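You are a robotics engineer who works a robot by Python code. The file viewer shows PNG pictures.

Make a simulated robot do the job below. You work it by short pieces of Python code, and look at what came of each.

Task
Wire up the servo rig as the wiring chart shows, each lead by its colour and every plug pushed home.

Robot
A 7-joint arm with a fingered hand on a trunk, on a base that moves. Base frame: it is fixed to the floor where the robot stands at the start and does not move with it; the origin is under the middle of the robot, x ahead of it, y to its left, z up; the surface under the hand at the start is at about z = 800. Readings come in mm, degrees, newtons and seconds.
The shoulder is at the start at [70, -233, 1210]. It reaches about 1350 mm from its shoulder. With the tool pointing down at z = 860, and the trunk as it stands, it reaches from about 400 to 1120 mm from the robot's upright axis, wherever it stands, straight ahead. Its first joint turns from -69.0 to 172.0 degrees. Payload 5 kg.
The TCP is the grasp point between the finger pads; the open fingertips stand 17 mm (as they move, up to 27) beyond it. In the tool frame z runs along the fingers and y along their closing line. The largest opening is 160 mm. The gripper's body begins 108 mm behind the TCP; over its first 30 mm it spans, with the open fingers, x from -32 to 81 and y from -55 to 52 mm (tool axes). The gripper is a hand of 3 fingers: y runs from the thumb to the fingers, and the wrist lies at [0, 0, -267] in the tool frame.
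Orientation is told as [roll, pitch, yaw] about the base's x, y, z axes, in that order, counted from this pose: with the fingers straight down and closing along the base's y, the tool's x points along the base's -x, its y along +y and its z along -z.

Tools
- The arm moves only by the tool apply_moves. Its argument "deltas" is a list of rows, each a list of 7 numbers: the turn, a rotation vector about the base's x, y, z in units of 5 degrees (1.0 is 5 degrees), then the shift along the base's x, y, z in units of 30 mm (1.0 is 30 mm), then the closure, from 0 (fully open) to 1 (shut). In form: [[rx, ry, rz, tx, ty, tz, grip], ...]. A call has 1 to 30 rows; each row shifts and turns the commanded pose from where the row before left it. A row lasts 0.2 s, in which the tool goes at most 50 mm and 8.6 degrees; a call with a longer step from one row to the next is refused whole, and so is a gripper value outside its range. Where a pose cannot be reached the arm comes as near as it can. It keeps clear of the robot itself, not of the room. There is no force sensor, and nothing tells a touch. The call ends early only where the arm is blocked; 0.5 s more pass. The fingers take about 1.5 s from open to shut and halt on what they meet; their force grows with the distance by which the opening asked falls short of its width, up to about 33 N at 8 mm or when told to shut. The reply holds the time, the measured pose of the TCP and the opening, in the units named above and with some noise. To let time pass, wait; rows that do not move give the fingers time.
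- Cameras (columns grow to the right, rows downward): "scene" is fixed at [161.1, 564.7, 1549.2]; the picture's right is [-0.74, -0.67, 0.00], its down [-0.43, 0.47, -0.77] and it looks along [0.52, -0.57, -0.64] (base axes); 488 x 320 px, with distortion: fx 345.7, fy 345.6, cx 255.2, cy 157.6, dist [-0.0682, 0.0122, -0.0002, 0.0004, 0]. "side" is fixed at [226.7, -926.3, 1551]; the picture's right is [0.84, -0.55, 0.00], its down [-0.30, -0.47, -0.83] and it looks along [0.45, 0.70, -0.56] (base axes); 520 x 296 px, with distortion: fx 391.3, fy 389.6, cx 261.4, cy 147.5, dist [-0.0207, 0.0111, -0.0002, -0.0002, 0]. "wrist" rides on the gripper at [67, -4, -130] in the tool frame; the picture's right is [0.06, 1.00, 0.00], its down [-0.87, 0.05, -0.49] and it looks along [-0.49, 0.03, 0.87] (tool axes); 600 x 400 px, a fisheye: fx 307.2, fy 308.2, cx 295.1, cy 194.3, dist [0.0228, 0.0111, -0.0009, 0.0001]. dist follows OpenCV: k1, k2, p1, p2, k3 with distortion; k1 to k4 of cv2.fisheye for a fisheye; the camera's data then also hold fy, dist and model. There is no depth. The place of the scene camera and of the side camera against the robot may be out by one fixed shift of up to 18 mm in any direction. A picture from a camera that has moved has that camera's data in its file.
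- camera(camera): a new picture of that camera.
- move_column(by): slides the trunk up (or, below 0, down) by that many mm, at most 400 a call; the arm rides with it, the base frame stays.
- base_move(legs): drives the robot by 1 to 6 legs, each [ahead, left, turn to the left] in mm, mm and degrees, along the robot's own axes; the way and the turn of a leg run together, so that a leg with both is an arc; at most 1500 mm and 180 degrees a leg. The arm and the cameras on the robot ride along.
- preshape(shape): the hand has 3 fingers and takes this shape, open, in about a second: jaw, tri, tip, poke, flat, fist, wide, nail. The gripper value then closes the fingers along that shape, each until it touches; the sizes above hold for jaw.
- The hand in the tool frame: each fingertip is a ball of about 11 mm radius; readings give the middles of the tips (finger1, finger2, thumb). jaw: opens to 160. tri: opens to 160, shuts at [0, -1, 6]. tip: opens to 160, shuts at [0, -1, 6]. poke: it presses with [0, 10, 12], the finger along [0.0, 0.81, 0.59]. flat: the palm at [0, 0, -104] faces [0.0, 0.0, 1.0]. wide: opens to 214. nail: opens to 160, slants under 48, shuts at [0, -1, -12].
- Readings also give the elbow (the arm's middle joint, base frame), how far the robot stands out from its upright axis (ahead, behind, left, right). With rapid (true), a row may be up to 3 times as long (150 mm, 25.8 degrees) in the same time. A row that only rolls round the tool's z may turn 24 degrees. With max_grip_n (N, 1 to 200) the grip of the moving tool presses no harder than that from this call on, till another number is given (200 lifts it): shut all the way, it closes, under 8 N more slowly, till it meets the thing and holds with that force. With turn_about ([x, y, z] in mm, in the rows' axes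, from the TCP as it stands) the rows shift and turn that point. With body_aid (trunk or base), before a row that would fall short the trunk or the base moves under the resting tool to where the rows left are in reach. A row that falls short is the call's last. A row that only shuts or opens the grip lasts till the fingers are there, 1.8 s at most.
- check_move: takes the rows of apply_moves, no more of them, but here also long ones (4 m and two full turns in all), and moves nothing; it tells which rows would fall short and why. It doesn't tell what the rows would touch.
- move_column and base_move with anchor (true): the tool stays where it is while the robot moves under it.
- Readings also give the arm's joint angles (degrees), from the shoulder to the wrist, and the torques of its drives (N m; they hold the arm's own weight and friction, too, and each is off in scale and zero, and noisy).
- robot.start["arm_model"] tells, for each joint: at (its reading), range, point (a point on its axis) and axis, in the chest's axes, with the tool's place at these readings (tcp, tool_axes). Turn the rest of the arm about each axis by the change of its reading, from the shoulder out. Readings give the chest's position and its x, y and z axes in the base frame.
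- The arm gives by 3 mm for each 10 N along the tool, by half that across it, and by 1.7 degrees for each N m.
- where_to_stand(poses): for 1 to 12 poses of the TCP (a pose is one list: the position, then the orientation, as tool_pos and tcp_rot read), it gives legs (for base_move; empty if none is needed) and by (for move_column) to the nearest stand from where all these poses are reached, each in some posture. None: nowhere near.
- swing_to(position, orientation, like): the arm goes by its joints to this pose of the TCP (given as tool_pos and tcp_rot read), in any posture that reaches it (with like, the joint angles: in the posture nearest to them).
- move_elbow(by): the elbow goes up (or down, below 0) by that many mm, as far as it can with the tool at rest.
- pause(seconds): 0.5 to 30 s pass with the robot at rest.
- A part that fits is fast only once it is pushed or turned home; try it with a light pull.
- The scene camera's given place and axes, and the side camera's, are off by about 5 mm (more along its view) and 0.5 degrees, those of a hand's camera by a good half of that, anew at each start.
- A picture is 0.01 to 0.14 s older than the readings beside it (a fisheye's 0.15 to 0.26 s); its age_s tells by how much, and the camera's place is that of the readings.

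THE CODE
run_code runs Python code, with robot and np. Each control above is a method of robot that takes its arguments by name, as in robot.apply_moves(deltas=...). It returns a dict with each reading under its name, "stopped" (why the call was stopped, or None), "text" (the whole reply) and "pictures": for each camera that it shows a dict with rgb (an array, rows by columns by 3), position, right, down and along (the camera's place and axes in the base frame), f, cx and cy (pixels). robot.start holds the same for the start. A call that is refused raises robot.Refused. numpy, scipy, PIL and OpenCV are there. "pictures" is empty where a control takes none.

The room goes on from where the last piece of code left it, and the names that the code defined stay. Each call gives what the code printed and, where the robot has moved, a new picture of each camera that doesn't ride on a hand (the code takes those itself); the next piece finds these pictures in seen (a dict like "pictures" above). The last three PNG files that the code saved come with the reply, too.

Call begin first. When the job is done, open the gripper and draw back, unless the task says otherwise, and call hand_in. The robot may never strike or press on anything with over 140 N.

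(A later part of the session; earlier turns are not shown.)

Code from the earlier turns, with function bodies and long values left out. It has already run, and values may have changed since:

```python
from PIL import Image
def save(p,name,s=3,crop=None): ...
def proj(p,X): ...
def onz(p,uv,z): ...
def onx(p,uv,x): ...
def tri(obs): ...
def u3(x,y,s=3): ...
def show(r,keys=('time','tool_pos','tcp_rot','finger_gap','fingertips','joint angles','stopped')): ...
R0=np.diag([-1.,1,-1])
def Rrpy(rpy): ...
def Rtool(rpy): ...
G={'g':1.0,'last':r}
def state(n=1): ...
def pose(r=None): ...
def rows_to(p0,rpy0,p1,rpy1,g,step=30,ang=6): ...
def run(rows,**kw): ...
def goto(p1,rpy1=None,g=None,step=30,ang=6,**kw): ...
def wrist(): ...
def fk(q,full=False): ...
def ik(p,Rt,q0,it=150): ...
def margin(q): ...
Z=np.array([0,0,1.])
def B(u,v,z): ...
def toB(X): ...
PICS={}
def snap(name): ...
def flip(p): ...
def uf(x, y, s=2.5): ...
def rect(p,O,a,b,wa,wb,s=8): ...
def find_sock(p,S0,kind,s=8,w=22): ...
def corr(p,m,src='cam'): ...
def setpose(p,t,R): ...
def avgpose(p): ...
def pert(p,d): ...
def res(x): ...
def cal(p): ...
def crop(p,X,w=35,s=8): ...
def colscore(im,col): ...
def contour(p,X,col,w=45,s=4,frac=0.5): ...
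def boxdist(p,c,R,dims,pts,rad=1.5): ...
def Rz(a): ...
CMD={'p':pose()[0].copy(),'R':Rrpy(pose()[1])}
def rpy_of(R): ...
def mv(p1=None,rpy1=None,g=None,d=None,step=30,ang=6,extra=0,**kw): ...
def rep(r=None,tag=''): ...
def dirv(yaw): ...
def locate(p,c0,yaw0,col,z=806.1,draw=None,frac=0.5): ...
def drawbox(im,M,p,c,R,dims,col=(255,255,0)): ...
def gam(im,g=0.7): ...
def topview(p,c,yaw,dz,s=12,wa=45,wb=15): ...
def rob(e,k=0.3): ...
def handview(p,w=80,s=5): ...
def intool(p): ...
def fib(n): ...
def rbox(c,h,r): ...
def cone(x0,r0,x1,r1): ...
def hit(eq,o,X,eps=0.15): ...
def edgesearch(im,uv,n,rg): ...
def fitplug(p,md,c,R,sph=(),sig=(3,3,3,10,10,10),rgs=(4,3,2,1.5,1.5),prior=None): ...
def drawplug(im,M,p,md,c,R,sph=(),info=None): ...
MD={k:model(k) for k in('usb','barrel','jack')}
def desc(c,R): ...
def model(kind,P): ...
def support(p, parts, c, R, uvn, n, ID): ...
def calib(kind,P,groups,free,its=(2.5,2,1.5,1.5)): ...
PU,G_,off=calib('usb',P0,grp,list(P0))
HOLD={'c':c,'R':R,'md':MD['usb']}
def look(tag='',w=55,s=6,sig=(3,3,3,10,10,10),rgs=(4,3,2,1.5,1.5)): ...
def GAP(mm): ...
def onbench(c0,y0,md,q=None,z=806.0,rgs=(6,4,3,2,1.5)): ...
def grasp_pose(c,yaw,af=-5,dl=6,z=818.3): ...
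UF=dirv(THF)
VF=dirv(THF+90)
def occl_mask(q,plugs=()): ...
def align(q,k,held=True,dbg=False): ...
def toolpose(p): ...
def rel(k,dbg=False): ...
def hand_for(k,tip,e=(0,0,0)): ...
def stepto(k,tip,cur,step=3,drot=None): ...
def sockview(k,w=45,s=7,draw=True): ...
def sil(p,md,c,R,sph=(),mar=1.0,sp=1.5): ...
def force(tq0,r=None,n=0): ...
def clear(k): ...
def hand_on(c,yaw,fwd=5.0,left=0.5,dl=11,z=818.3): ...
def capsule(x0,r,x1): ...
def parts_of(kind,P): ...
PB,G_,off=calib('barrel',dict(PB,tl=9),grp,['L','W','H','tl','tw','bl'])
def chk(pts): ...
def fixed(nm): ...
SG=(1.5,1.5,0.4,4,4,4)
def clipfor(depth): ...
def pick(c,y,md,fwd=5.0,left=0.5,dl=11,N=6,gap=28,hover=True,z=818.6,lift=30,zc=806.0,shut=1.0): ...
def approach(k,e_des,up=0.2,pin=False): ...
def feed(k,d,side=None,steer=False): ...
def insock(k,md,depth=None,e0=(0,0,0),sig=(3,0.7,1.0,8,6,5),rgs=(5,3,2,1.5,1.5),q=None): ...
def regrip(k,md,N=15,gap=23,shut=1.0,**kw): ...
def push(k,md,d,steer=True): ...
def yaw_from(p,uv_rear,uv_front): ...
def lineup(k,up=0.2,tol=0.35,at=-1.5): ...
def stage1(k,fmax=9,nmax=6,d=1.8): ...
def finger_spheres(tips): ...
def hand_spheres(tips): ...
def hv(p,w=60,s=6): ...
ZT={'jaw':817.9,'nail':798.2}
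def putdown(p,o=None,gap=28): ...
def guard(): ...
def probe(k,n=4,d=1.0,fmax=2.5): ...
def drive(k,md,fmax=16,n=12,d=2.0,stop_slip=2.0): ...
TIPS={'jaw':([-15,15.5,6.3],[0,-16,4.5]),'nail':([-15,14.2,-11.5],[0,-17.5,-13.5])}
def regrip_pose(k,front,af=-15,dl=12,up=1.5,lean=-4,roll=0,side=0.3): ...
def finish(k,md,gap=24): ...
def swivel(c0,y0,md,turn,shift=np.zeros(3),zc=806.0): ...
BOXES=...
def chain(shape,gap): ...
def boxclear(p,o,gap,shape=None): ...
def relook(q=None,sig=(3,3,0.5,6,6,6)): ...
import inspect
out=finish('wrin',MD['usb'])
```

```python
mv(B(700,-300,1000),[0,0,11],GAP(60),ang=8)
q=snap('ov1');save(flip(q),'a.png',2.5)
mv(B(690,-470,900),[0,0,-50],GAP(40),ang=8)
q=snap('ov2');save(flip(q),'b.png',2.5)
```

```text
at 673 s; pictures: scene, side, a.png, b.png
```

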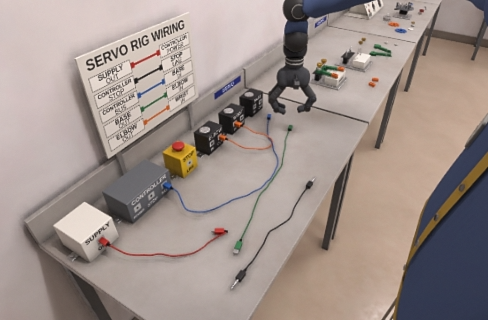

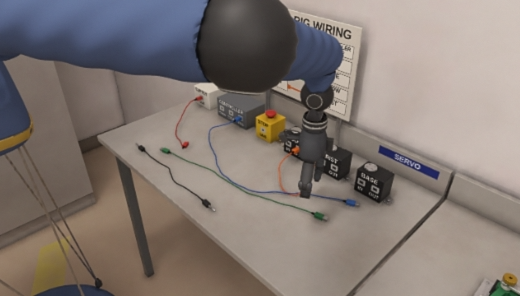

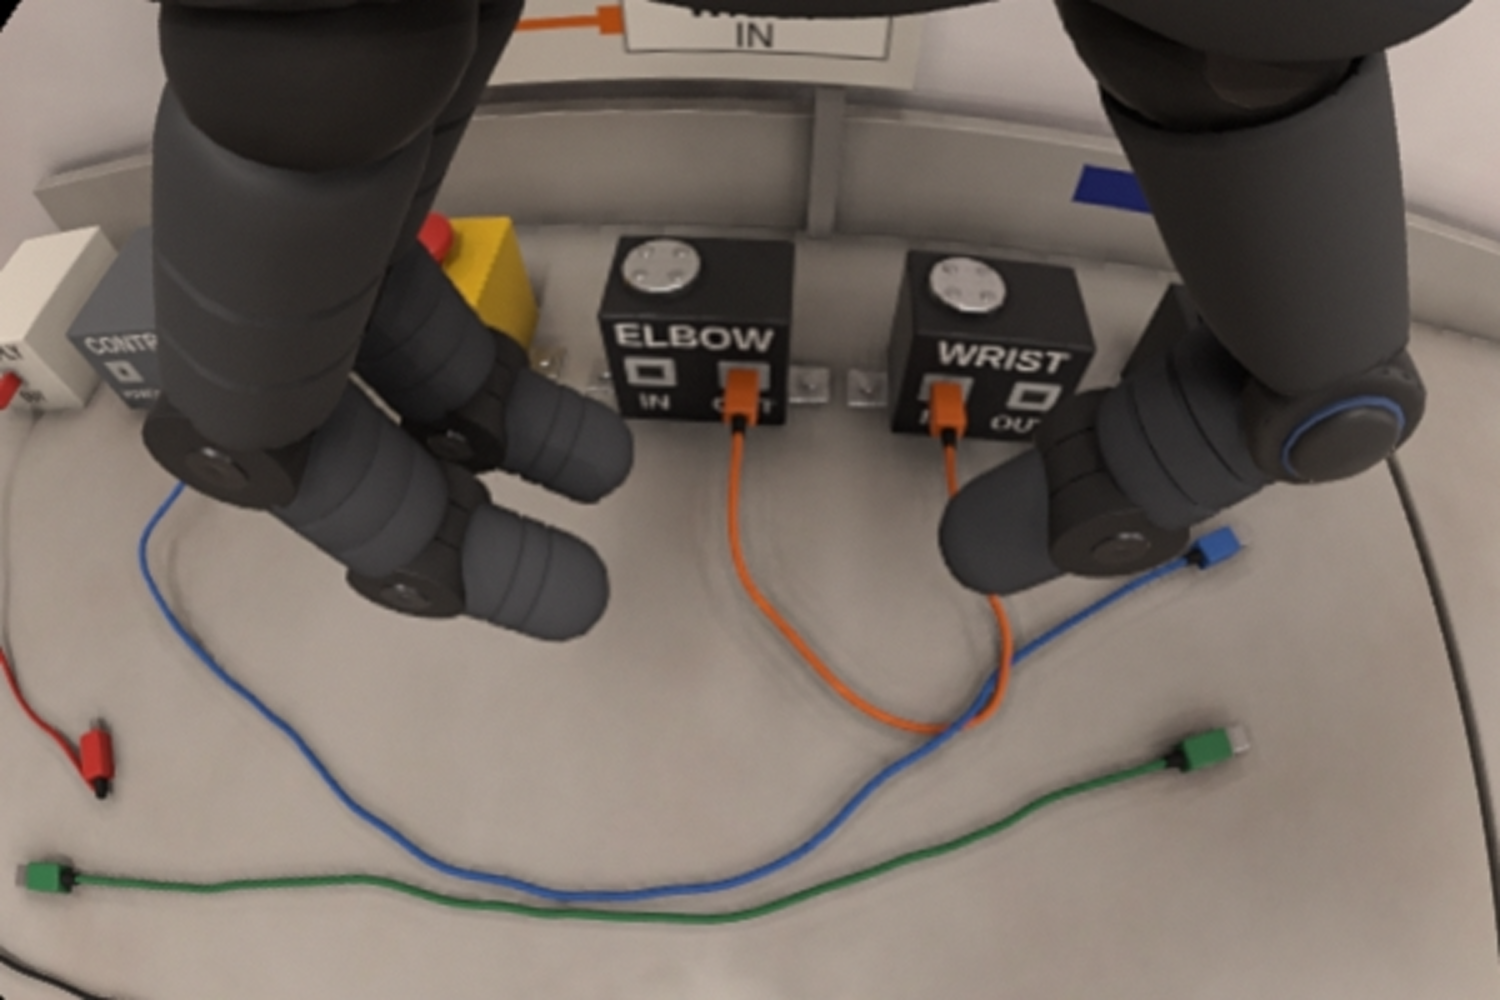

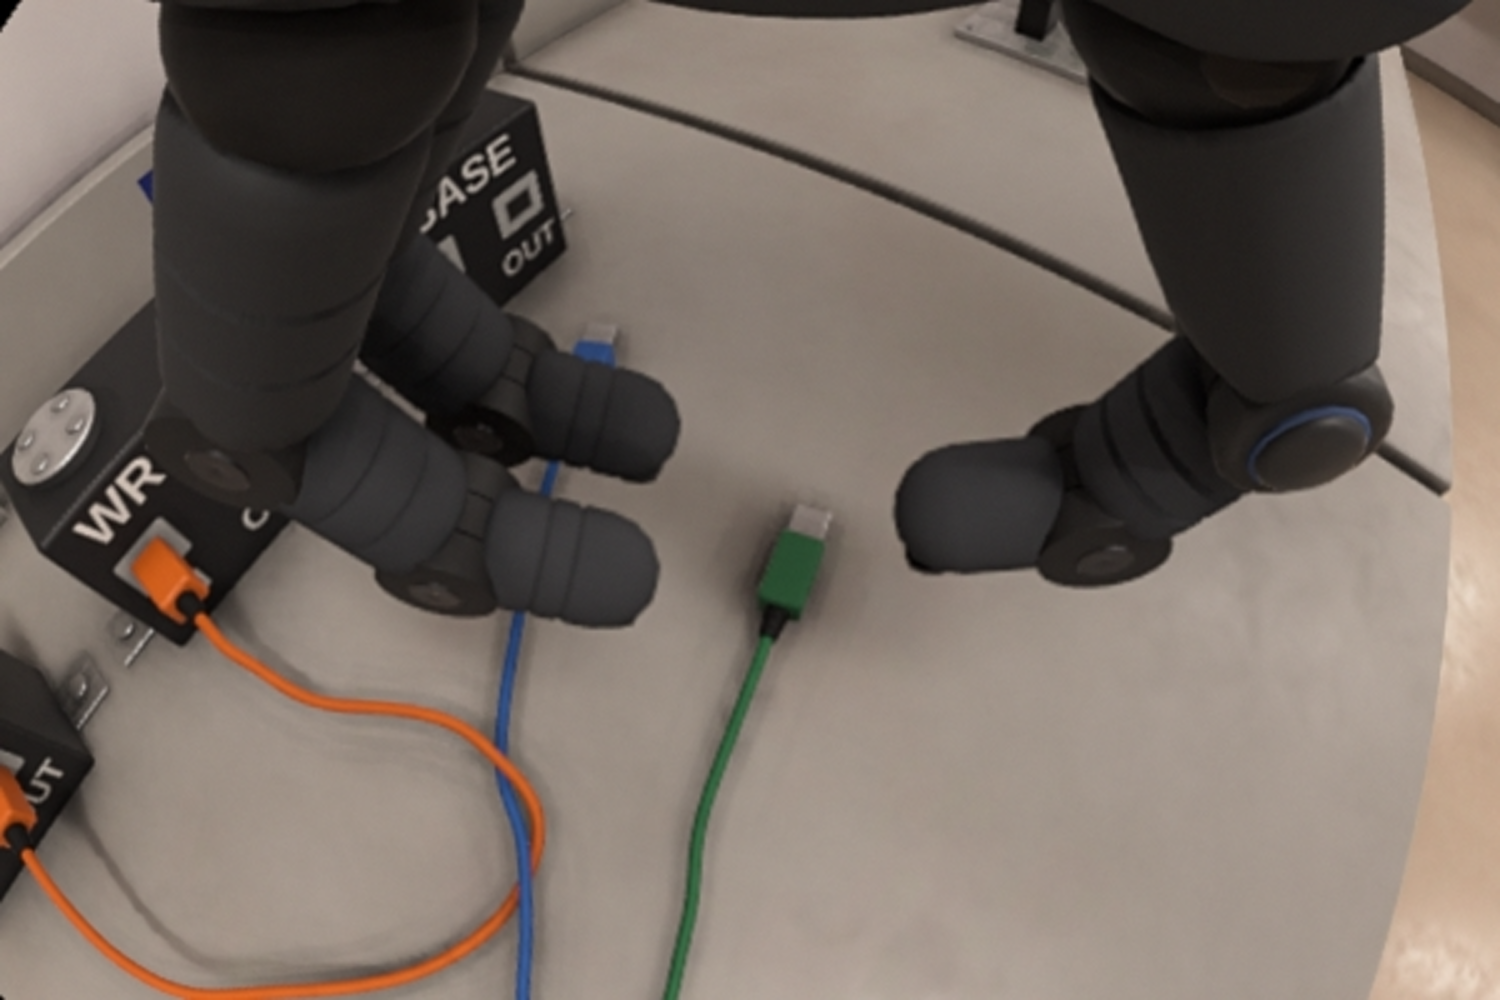

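```python
p=cal(PICS['ov2'])
c0=onz(p,[uf(793,575)],806)[0];y0=yaw_from(p,uf(772,632),uf(815,508));print(toB(c0),y0)
c,y,im=onbench(c0,y0,MD['usb'],PICS['ov2'])
HOLD['gap0']=None
out=pick(c,y,MD['usb'],fwd=12.5,left=-2.5,dl=12,N=8,z=ZT['nail'],shut=GAP(4),gap=26)
HOLD['gap0']=G['last']['finger_gap']
Image.fromarray(np.hstack([im]+out)).save('a.png')
```

```text
[ 701.29 -504.93  806.  ] -64.60364205500643
bench plug [ 702.08 -504.49  805.95] [  0.39   0.56 -65.58] n 115 res 0.22
bench plug [ 702.12 -503.08  805.94] [ -0.08   0.71 -65.8 ] n 165 res 0.15
bench plug [ 701.66 -503.67  806.07] [ -0.27  -0.14 -65.88] n 178 res 0.17
bench plug [ 703.16 -503.72  806.01] [ -0.08   0.37 -65.85] n 187 res 0.2
before closing fwd,left,up [12.16 -2.05  7.89] rpy [  0.27   0.18 -12.06] z 798.1
closed t 679.8 fwd,left,up [13.11 -1.81  7.79] rpy [ -0.34   0.94 -11.9 ] n 123 res 0.16 gap 9.0 [[15.5, 12.9, -13.0], [-14.3, 14.7, -11.9], [-0.4, -16.9, -13.7]]
lifted t 683.2 fwd,left,up [13.04 -1.65  7.51] rpy [  3.05   1.77 -11.57] n 107 res 0.2 gap 8.7 [[15.5, 12.9, -13.0], [-14.3, 14.7, -11.9], [-0.4, -16.9, -13.7]]
at 683 s; pictures: scene, side, a.png
```

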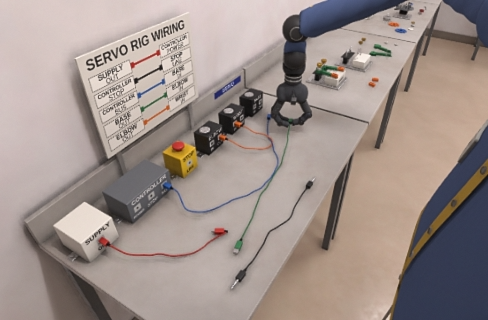

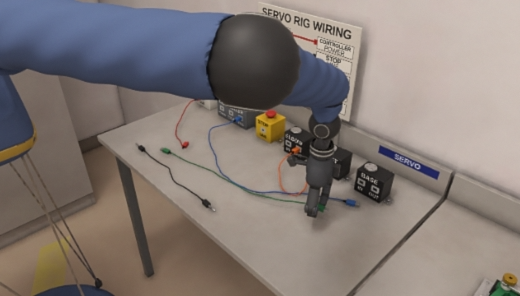

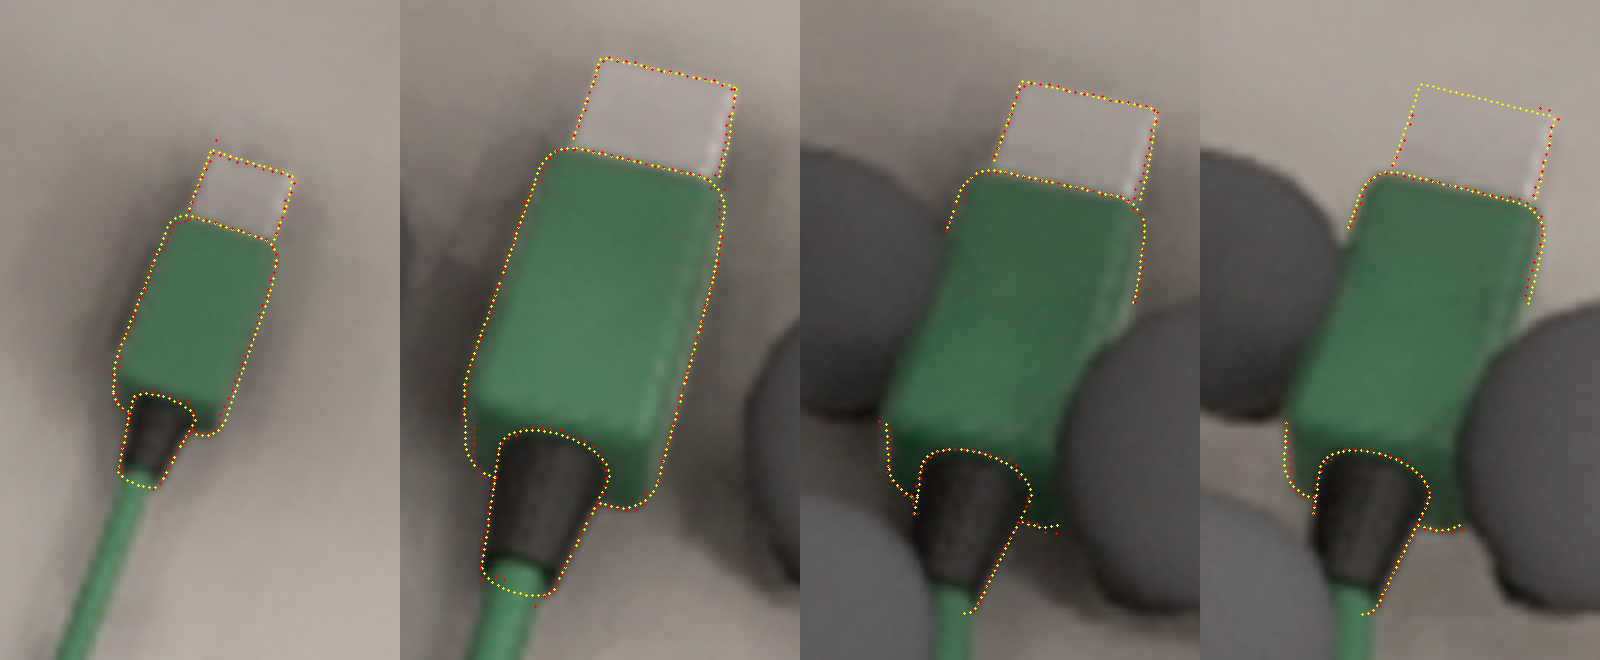

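```python
path=[(B(715,-590,832),[0,0,-25]),(B(745,-620,834),[0,0,10]),(B(785,-600,836),[0,0,23])]
print(chk(path))
out=[]
for p_,o_ in path:
    mv(p_,o_,step=12,ang=5);out.append(look(sig=SG));guard()
save(flip(G['q']),'b.png',2)
Image.fromarray(np.hstack(out)).save('a.png')
for e in ([0,0,0],[0,-2,0],[0,-4,0]):
    t,o=hand_for('bout',[7,0,0],e);print(e,toB(t),o,boxclear(t,o,8.7))
```

```text
every row is in reach
True
 t 685.9 fwd,left,up [13.03 -1.79  7.51] rpy [ -1.09   1.3  -12.16] n 121 res 0.14 gap 8.8 [[15.5, 12.9, -13.0], [-14.3, 14.7, -11.9], [-0.4, -16.9, -13.7]]
 t 688.3 fwd,left,up [12.93 -1.79  7.61] rpy [ -1.61   1.25 -12.17] n 121 res 0.15 gap 8.8 [[15.5, 12.9, -13.0], [-14.3, 14.7, -11.9], [-0.4, -16.9, -13.7]]
 t 690.0 fwd,left,up [12.88 -1.78  7.64] rpy [ -1.83   1.11 -12.26] n 124 res 0.14 gap 8.8 [[15.5, 12.9, -13.0], [-14.3, 14.7, -11.9], [-0.4, -16.9, -13.7]]
[0, 0, 0] [ 840.75 -568.56  833.58] [ 1.56 -1.47 23.35] 8.2
[0, -2, 0] [ 841.04 -568.56  832.3 ] [ 1.13 -3.43 23.37] 8.3
[0, -4, 0] [ 841.39 -568.56  831.02] [ 0.71 -5.38 23.4 ] 8.5
at 690 s; pictures: scene, side, b.png, a.png
```

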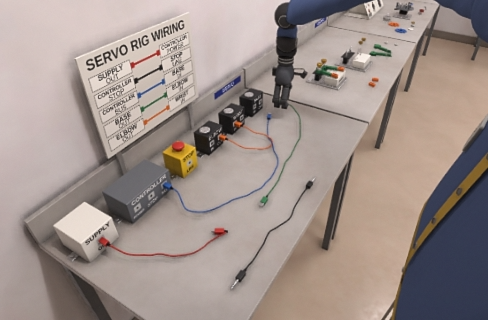

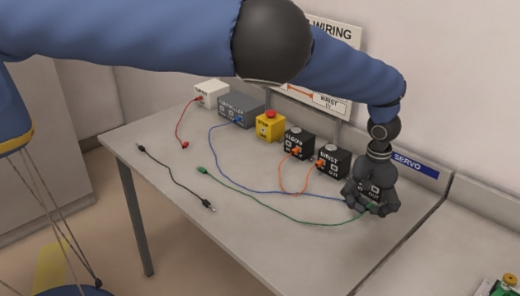

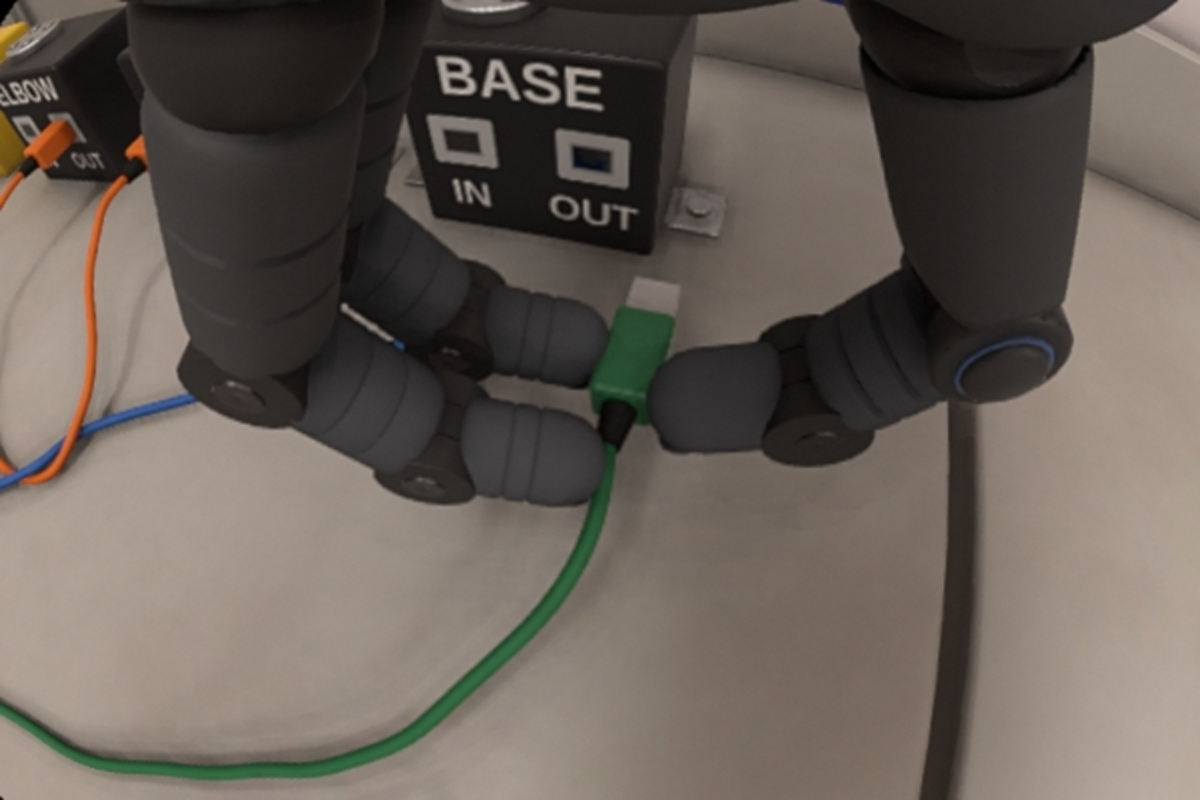

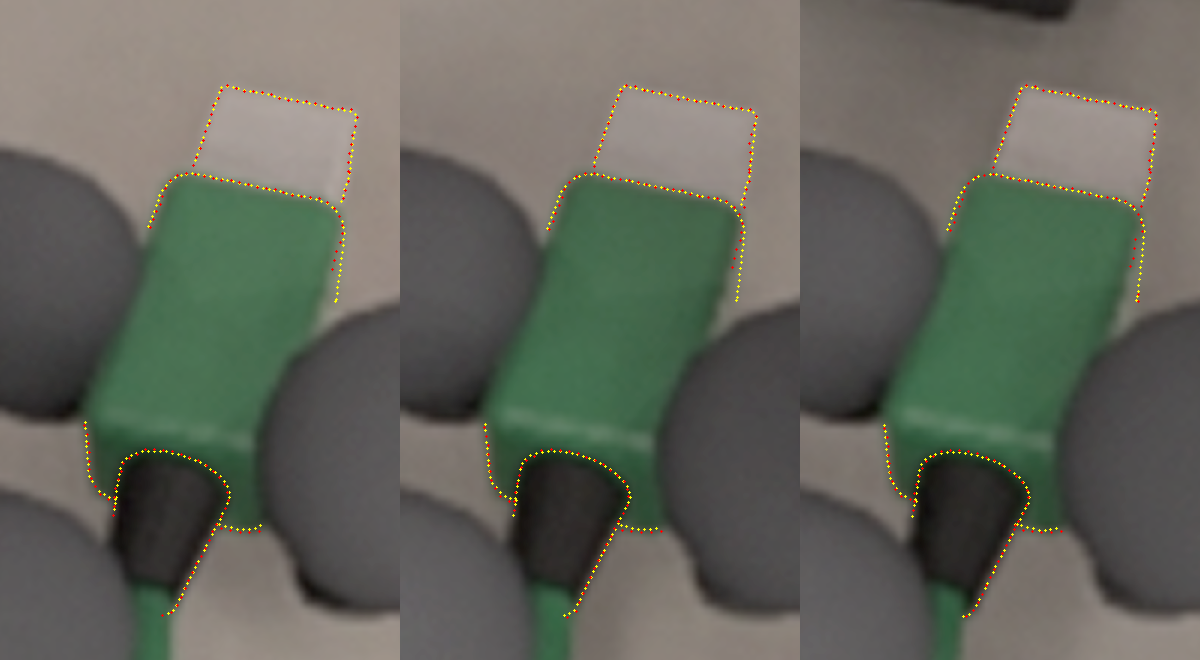

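```python
print(SG)
def rollscan(q=None,rolls=(-8,-4,0,4,8,12)):
    q=q or G['q'];qt=intool(q);sph=finger_spheres(q['tips']);res=[];c0,R0_=HOLD['c'],HOLD['R'];ims=[]
    for r_ in rolls:
        c,R,info=fitplug(qt,HOLD['md'],c0,R0_@Rrpy([r_,0,0]),sph,sig=(2,2,0.3,4,4,4),rgs=(2,1.5,1.5,1.2))
        X,n,ID=sil(qt,HOLD['md'],c,R,sph);d,w=edgesearch(q['rgb'].astype(np.float32),proj(qt,c+X@R.T),n,1.5);sc=(w*np.exp(-(d/0.5)**2)).mean()
        print(r_,round(sc,3),*desc(c,R),info['n'],round(info['res'],2));res.append((sc,c,R))
        im,M=hv(q,55,6);im=gam(im);drawplug(im,M,qt,HOLD['md'],c,R,sph,info);ims.append(np.ascontiguousarray(im[::-1,::-1][:,130:-130]))
    return res,ims
res,ims=rollscan()
Image.fromarray(np.hstack(ims[2:])).save('a.png')
```

```text
(1.5, 1.5, 0.4, 4, 4, 4)
-8 0.784 fwd,left,up [12.86 -1.79  7.66] rpy [ -2.47   1.12 -12.29] 123 0.13
-4 0.786 fwd,left,up [12.87 -1.78  7.66] rpy [ -2.19   1.11 -12.28] 123 0.13
0 0.783 fwd,left,up [12.86 -1.78  7.66] rpy [ -1.91   1.12 -12.27] 123 0.13
4 0.782 fwd,left,up [12.86 -1.78  7.66] rpy [ -1.59   1.12 -12.26] 121 0.13
8 0.782 fwd,left,up [12.87 -1.78  7.65] rpy [ -1.3    1.09 -12.25] 121 0.13
12 0.775 fwd,left,up [12.86 -1.77  7.66] rpy [ -1.05   1.1  -12.24] 121 0.14
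at 690 s; pictures: a.png
```

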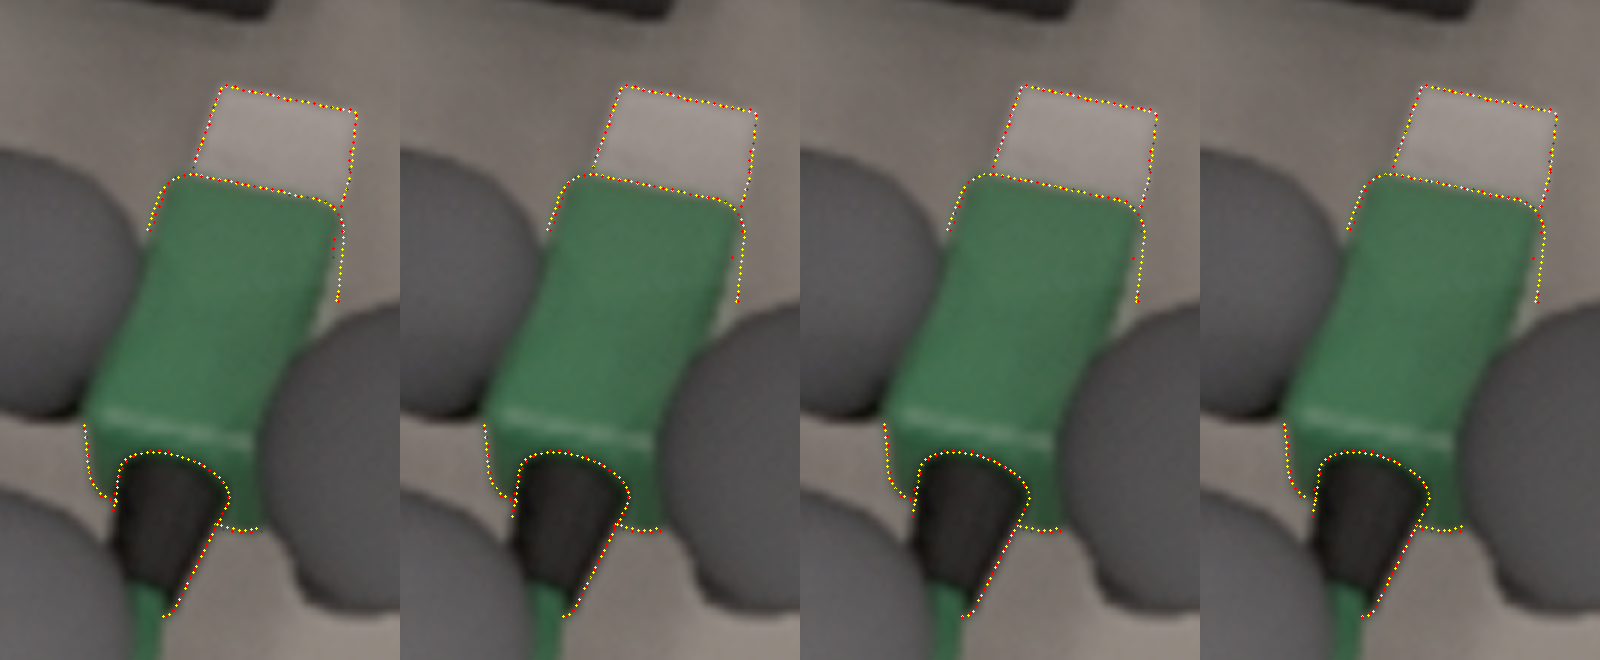

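```python
out=approach('bout',[0,-1.5,0],up=0.1)
out.append(lineup('bout',up=0.1)[:630])
Image.fromarray(np.hstack(out)).save('a.png')
```

```text
t 691.6 fwd,left,up [12.9  -1.8   7.64] rpy [ -1.17   0.94 -12.22] n 126 res 0.18 gap 8.8 [[15.5, 12.9, -13.0], [-14.3, 14.7, -11.9], [-0.4, -16.9, -13.7]]
hand [ 819.92 -568.58  832.76] [ 0.63 -2.63 23.33]
 t 693.3 fwd,left,up [12.8  -1.82  7.79] rpy [ -2.04   1.04 -12.32] n 89 res 0.2 gap 8.8 [[15.5, 12.9, -13.0], [-14.3, 14.7, -11.9], [-0.4, -16.9, -13.7]]
   tip(fwd,left,up) [-14.77  -1.27  -0.32] rpy [-1.18 -1.54 -0.18] | hand-cmd [-0.65 -1.18 -0.61] al [-0.29  0.61  0.14] 0.17 38014 tq [37.98, 1.68, 17.03, -7.19, 0.98, 0.46, -0.82]
 t 694.9 fwd,left,up [12.57 -2.25  7.92] rpy [ -2.95   1.4  -13.92] n 85 res 0.2 gap 8.8 [[15.5, 12.9, -13.0], [-14.3, 14.7, -11.9], [-0.4, -16.9, -13.7]]
   tip(fwd,left,up) [-4.91 -0.38  0.25] rpy [-1.27 -1.26 -1.32] | hand-cmd [-0.39 -0.63 -0.5 ] al [-0.76  0.21  0.08] 0.17 28976 tq [38.91, 1.39, 16.99, -6.47, 0.92, 0.41, -0.65]
 t 695.9 fwd,left,up [12.61 -1.91  8.  ] rpy [ -3.39   1.58 -12.61] n 88 res 0.22 gap 8.8 [[15.5, 12.9, -13.0], [-14.3, 14.7, -11.9], [-0.4, -16.9, -13.7]]
   tip(fwd,left,up) [-2.2   0.54  1.21] rpy [-1.75 -1.14 -0.02] | hand-cmd [-0.56 -0.97  0.57] al [-0.09  0.34  0.15] 0.17 26657 tq [39.09, 0.19, 17.44, -7.85, 0.88, 0.61, -0.82]
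 t 697.5 fwd,left,up [12.58 -1.9   8.1 ] rpy [ -4.02   1.4  -12.7 ] n 89 res 0.21 gap 8.8 [[15.5, 12.9, -13.0], [-14.3, 14.7, -11.9], [-0.4, -16.9, -13.7]]
   tip(fwd,left,up) [-2.21  0.56  1.34] rpy [-2.37 -1.32 -0.11] | hand-cmd [-0.53 -0.91  0.54] al [-0.07  0.3   0.17] 0.17 26669 tq [38.92, 1.29, 17.65, -6.78, 0.94, 0.47, -0.85]
 t 698.6 fwd,left,up [12.52 -1.88  8.13] rpy [ -3.23   1.51 -12.58] n 89 res 0.2 gap 8.8 [[15.5, 12.9, -13.0], [-14.3, 14.7, -11.9], [-0.4, -16.9, -13.7]]
   tip(fwd,left,up) [-1.94 -0.23 -0.09] rpy [-1.6  -1.23  0.06] | hand-cmd [-0.91 -1.22  0.36] al [-0.93  0.66 -0.46] 0.16 25977 tq [38.33, 0.54, 17.78, -7.32, 0.78, 0.53, -0.79]
at 699 s; pictures: scene, side, a.png
```

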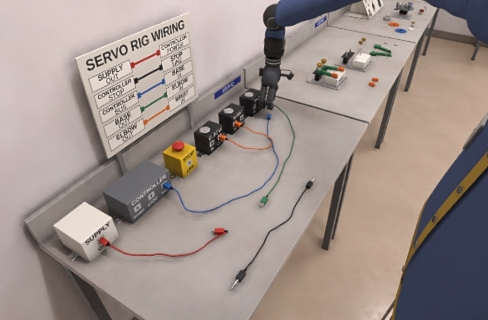

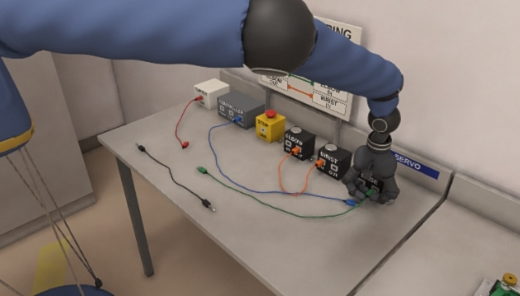

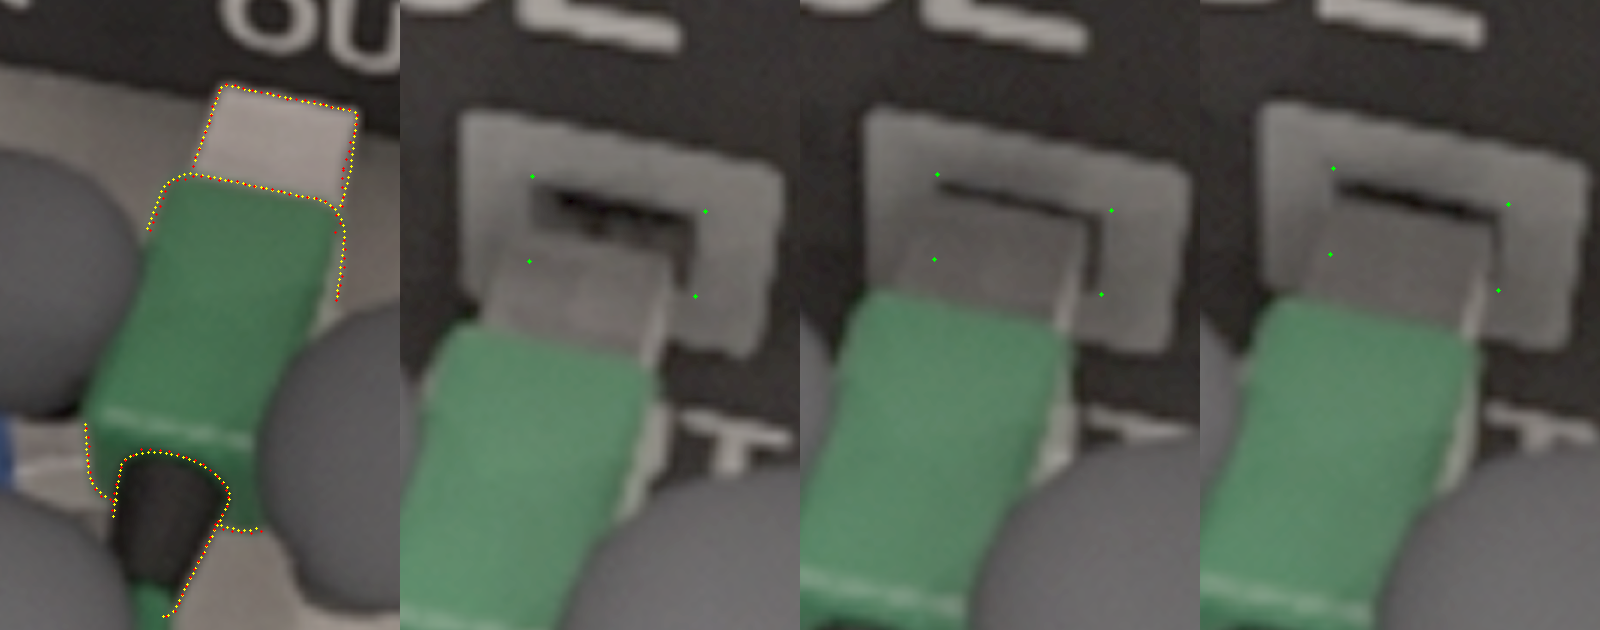

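```python
mv(d=Z*0.35+VF*0.1)
HOLD['c'],HOLD['R']=res[2][1],res[2][2]
out=probe('bout',n=4,fmax=2.2)
Image.fromarray(np.hstack(out)).save('a.png')
```

```text
t 699.8 fwd,left,up [12.86 -1.88  7.77] rpy [ -2.72   0.97 -12.53] n 88 res 0.21 gap 8.8 [[15.5, 12.9, -13.0], [-14.3, 14.7, -11.9], [-0.4, -16.9, -13.7]]
   tip(fwd,left,up) [-0.3   0.18 -0.25] rpy [-1.17 -1.76  0.11] | hand-cmd [-0.6  -1.04 -0.04] al [0.34 0.37 0.12] 0.17 26536 tq [39.61, 0.68, 17.69, -8.33, 1.02, 0.53, -0.71]
   F [ 0.4  -0.32  0.62] finger,thumb [-26.93 -33.63]
 t 700.7 fwd,left,up [12.65 -1.96  7.92] rpy [ -2.26   1.42 -12.93] n 89 res 0.21 gap 8.8 [[15.5, 12.9, -13.0], [-14.3, 14.7, -11.9], [-0.4, -16.9, -13.7]]
   tip(fwd,left,up) [-0.43  0.51 -0.44] rpy [-0.62 -1.26 -0.35] | hand-cmd [-1.55 -0.36 -0.15] al [-0.09  0.6   0.43] 0.17 26461 tq [38.73, 0.63, 18.12, -7.66, 1.03, 0.73, -0.83]
   F [ 0.27  0.42 -0.03] finger,thumb [-26.84 -33.59]
 t 701.5 fwd,left,up [12.43 -1.9   7.94] rpy [ -2.77   1.85 -12.52] n 89 res 0.17 gap 8.7 [[14.4, 13.2, -12.3], [-14.3, 14.7, -11.9], [-0.4, -16.9, -13.7]]
   tip(fwd,left,up) [-0.12  0.51  0.09] rpy [-1.09 -0.88  0.02] | hand-cmd [-2.01 -0.5   0.53] al [-0.89  0.86  0.55] 0.17 24868 tq [39.72, -0.23, 18.15, -6.94, 1.44, 0.64, -0.78]
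   F [ 1.43  0.53 -0.32] finger,thumb [-26.3  -33.07]
 t 702.5 fwd,left,up [12.49 -2.03  8.01] rpy [ -1.29   0.66 -13.37] n 88 res 0.15 gap 8.7 [[14.4, 13.2, -12.3], [-14.3, 14.7, -11.9], [-0.4, -16.9, -13.7]]
   tip(fwd,left,up) [1.01 0.36 0.1 ] rpy [ 0.49 -2.08 -0.85] | hand-cmd [-1.94 -0.16 -0.04] al [-0.67 -0.2   0.03] 0.16 24317 tq [40.26, -0.27, 18.69, -6.96, 1.5, 0.88, -0.9]
   F [1.31 1.27 0.65] finger,thumb [-25.24 -32.  ]
at 702 s; pictures: scene, side, a.png
```

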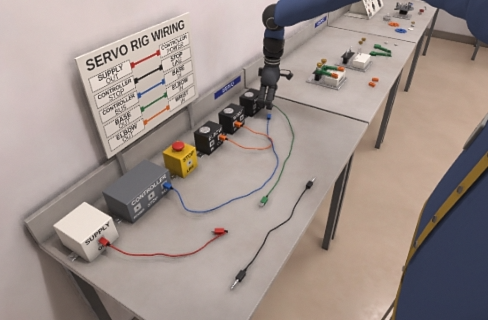

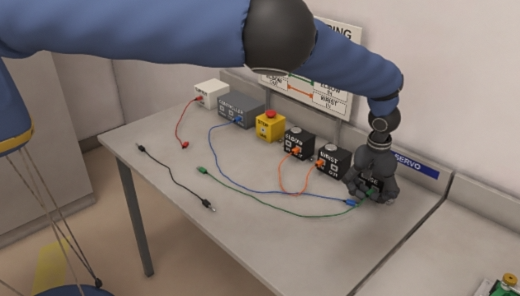

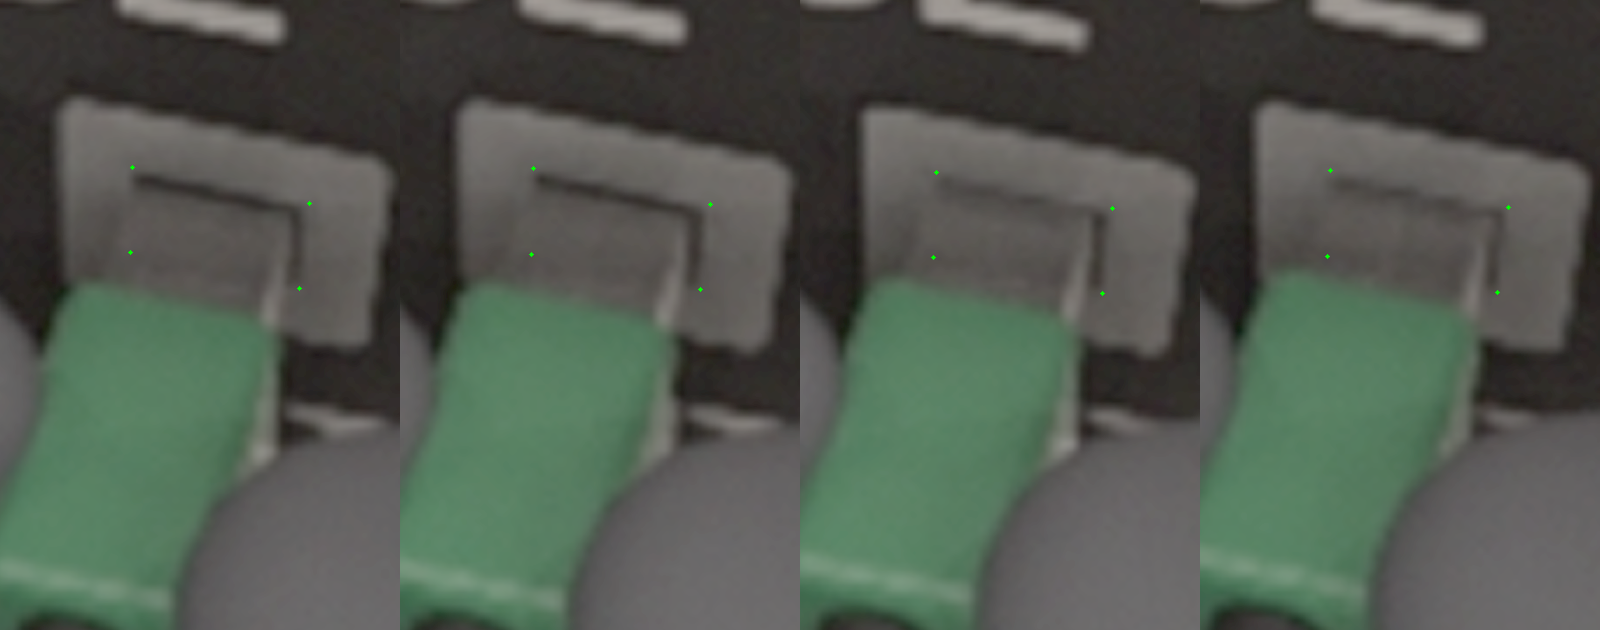

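```python
mv(d=-VF*0.2)
out=probe('bout',n=3,fmax=4)
Image.fromarray(np.hstack(out)).save('a.png')
```

```text
t 703.8 fwd,left,up [12.39 -2.    8.07] rpy [ -1.35   0.3  -13.35] n 90 res 0.17 gap 8.7 [[14.4, 13.2, -12.3], [-14.3, 14.7, -11.9], [-0.4, -16.9, -13.7]]
   tip(fwd,left,up) [1.55 0.3  0.17] rpy [ 0.41 -2.47 -0.88] | hand-cmd [-2.28 -0.01 -0.2 ] al [-1.04 -0.26 -0.26] 0.16 23322 tq [40.61, -0.54, 18.72, -7.25, 1.99, 0.63, -0.78]
   F [ 2.88  0.77 -0.34] finger,thumb [-24.58 -31.36]
 t 704.7 fwd,left,up [12.35 -1.87  8.03] rpy [ -3.06   0.22 -12.68] n 87 res 0.16 gap 8.7 [[14.4, 13.2, -12.3], [-14.3, 14.7, -11.9], [-0.4, -16.9, -13.7]]
   tip(fwd,left,up) [2.13 0.17 0.15] rpy [-1.34 -2.53 -0.15] | hand-cmd [-2.66 -0.59 -0.21] al [ 0.02  0.53 -0.11] 0.16 23553 tq [41.61, 0.06, 18.49, -8.13, 2.31, 0.41, -0.77]
   F [ 3.89  0.05 -0.19] finger,thumb [-23.96 -30.71]
 t 705.8 fwd,left,up [12.43 -1.85  7.92] rpy [ -3.92   0.17 -12.65] n 88 res 0.16 gap 8.7 [[14.4, 13.2, -12.3], [-14.3, 14.7, -11.9], [-0.4, -16.9, -13.7]]
   tip(fwd,left,up) [ 4.25  0.27 -0.31] rpy [-2.2  -2.63 -0.15] | hand-cmd [-1.59 -0.52 -0.6 ] al [-0.31 -0.08  0.14] 0.17 22027 tq [40.77, -0.87, 18.32, -8.6, 1.82, 0.35, -0.89]
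   F [ 2.73 -0.33  0.08] finger,thumb [-21.9  -28.67]
at 706 s; pictures: scene, side, a.png
```

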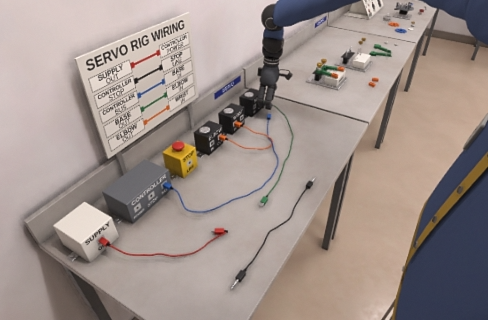

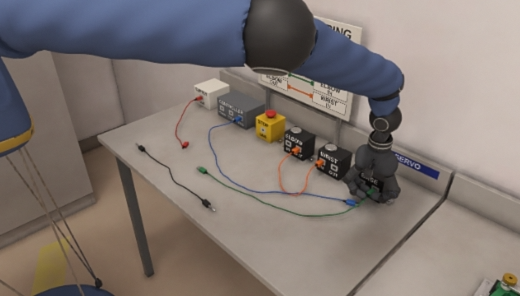

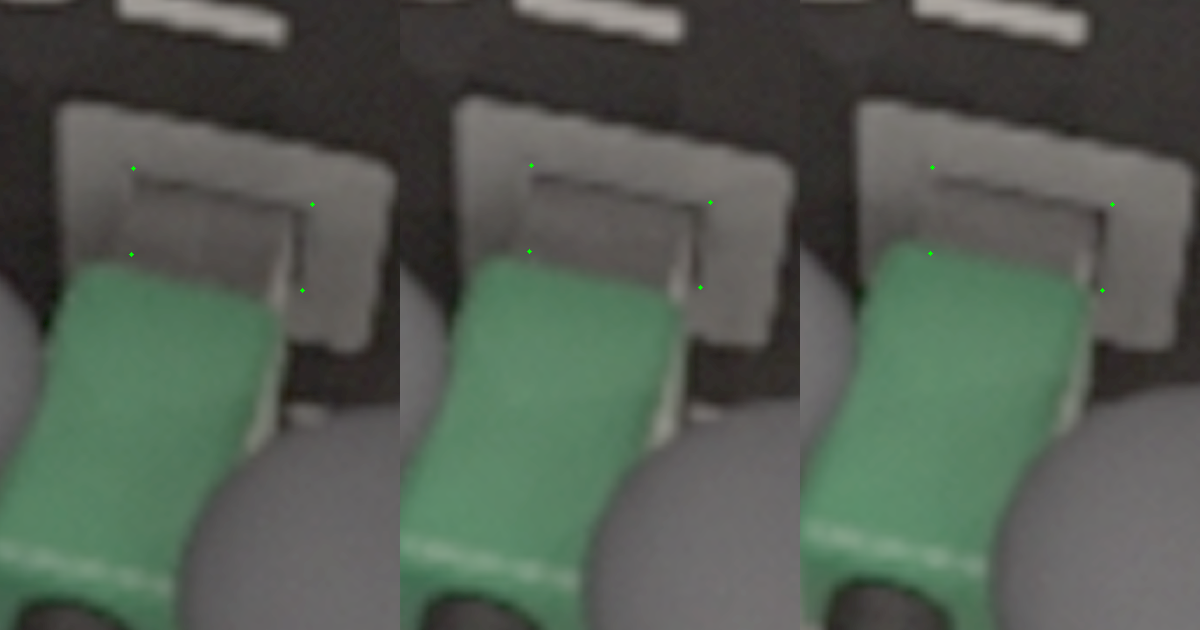

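```python
G['depth']=G['tip'][0];k='bout';md=MD['usb']
out=drive(k,md,fmax=7,stop_slip=1.5)[-1:]
if G['depth']>4.5 and G['front']<-0.35:
    mv(d=-UF*min(2.0,G['F'][0]/3.5))
    out+=regrip(k,md,N=14,af=-15.5)[-1:]
    out+=drive(k,md,fmax=19,stop_slip=2.5)[-2:]
Image.fromarray(np.hstack(out)).save('a.png')
```

```text
in bout depth 3.98 front -7.17 [ 0.15 -0.06] rpy [-2.24 -2.61 -0.18] n 85 res 0.15 h-c [-1.6  -0.56 -0.58] gap 8.7 F [ 3.1  0.1 -0.1] tips [[-21.9, 16.7, 3.0], [-28.7, -17.2, 3.5]]
in bout depth 4.56 front -6.59 [ 0.14 -0.07] rpy [-2.29 -2.43 -0.56] n 86 res 0.13 h-c [-3.   -0.32 -1.02] gap 8.7 F [ 5.   0.3 -0.9] tips [[-21.3, 16.9, 3.2], [-28.1, -17.0, 3.7]]
in bout depth 5.68 front -5.46 [ 0.08 -0.02] rpy [-0.38 -1.3   0.69] n 83 res 0.21 h-c [-3.76 -0.92 -0.8 ] gap 8.3 F [ 6.9 -0.4 -0.4] tips [[-20.1, 16.1, 4.0], [-26.8, -17.8, 4.5]]
in bout depth 6.37 front -4.78 [-0.02 -0.01] rpy [-2.39 -1.15  1.  ] n 83 res 0.13 h-c [-4.72 -1.4  -0.82] gap 8.3 F [ 9.1 -0.1 -1.1] tips [[-19.0, 15.9, 4.3], [-25.8, -18.0, 4.8]]
stop: slip 0.9 home 0
in bout depth 6.36 front -4.79 [ 0.17 -0.  ] rpy [-1.2  -1.13  0.47] n 150 res 0.17 h-c [-1.13 -0.07 -0.28] gap 21.9 F [ 0.  -0.5 -0.2] tips [[-18.1, 24.7, 5.1], [-22.7, -23.2, 4.4]]
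in bout depth 6.29 front -4.86 [0.07 0.1 ] rpy [-0.65 -0.8   0.38] n 150 res 0.17 h-c [-1.    0.55 -0.  ] gap 21.9 F [0.3 0.1 0.1] tips [[-21.7, 25.9, 1.5], [-26.7, -22.0, 2.1]]
in bout depth 6.50 front -4.65 [0.16 0.  ] rpy [-0.44 -1.25  0.5 ] n 151 res 0.17 h-c [-0.66  0.25  0.11] gap 21.9 F [ 0.4 -0.2 -0.3] tips [[-21.6, 25.0, 1.3], [-26.5, -22.9, 1.9]]
in bout depth 6.00 front -5.15 [-0.12 -0.02] rpy [-2.09 -1.01  4.16] n 92 res 0.15 h-c [-1.19 -0.06  0.35] gap 4.4 F [ 1.2  0.9 -0.9] tips [[-20.4, 15.0, 2.1], [-28.8, -19.1, 2.1]]
in bout depth 6.11 front -5.03 [-0.18  0.02] rpy [-1.91 -1.4   4.  ] n 92 res 0.20 h-c [-1.2  -0.02  0.4 ] gap 4.3 F [1.6 1.1 0.8] tips [[-20.4, 15.0, 2.2], [-28.8, -19.1, 2.1]]
in bout depth 5.89 front -5.26 [-0.13 -0.02] rpy [-2.76 -1.06  3.95] n 77 res 0.17 h-c [-2.94 -0.93 -0.16] gap 3.7 F [4.8 1.2 0.1] tips [[-20.2, 14.9, 2.0], [-29.1, -17.3, 2.0]]
in bout depth 5.98 front -5.17 [-0.06 -0.01] rpy [-2.4  -0.97  3.63] n 75 res 0.19 h-c [-4.7  -1.48 -0.32] gap 3.7 F [ 8.8  1.3 -0.5] tips [[-19.9, 15.1, 2.1], [-28.8, -17.0, 2.1]]
in bout depth 6.57 front -4.58 [-0.06 -0.01] rpy [-2.16 -1.26  3.08] n 74 res 0.15 h-c [-5.88 -1.9  -0.83] gap 3.7 F [11.4  2.5 -0.8] tips [[-19.1, 15.5, 1.8], [-28.1, -16.6, 1.8]]
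in bout depth 10.87 front -0.28 [-0.08  0.07] rpy [-0.68 -2.7   1.95] n 77 res 0.22 h-c [-4.53 -2.11 -0.75] gap 3.4 F [ 8.5  2.4 -0.1] tips [[-15.7, 16.1, 2.2], [-24.7, -16.1, 2.2]]
in bout depth 11.27 front 0.12 [0.12 0.03] rpy [-4.58 -1.59  2.23] n 78 res 0.20 h-c [-5.73 -2.73 -1.21] gap 3.4 F [12.3  2.4 -1.2] tips [[-14.9, 16.2, 2.4], [-23.9, -16.0, 2.4]]
in bout depth 11.45 front 0.30 [0.15 0.07] rpy [-1.35 -1.3   0.61] n 72 res 0.14 h-c [-7.29 -2.78 -1.69] gap 3.8 F [15.   2.7 -1.2] tips [[-14.2, 15.5, 2.0], [-23.5, -15.2, 2.4]]
stop: slip 0.7 home 3
at 725 s; pictures: scene, side, a.png
```

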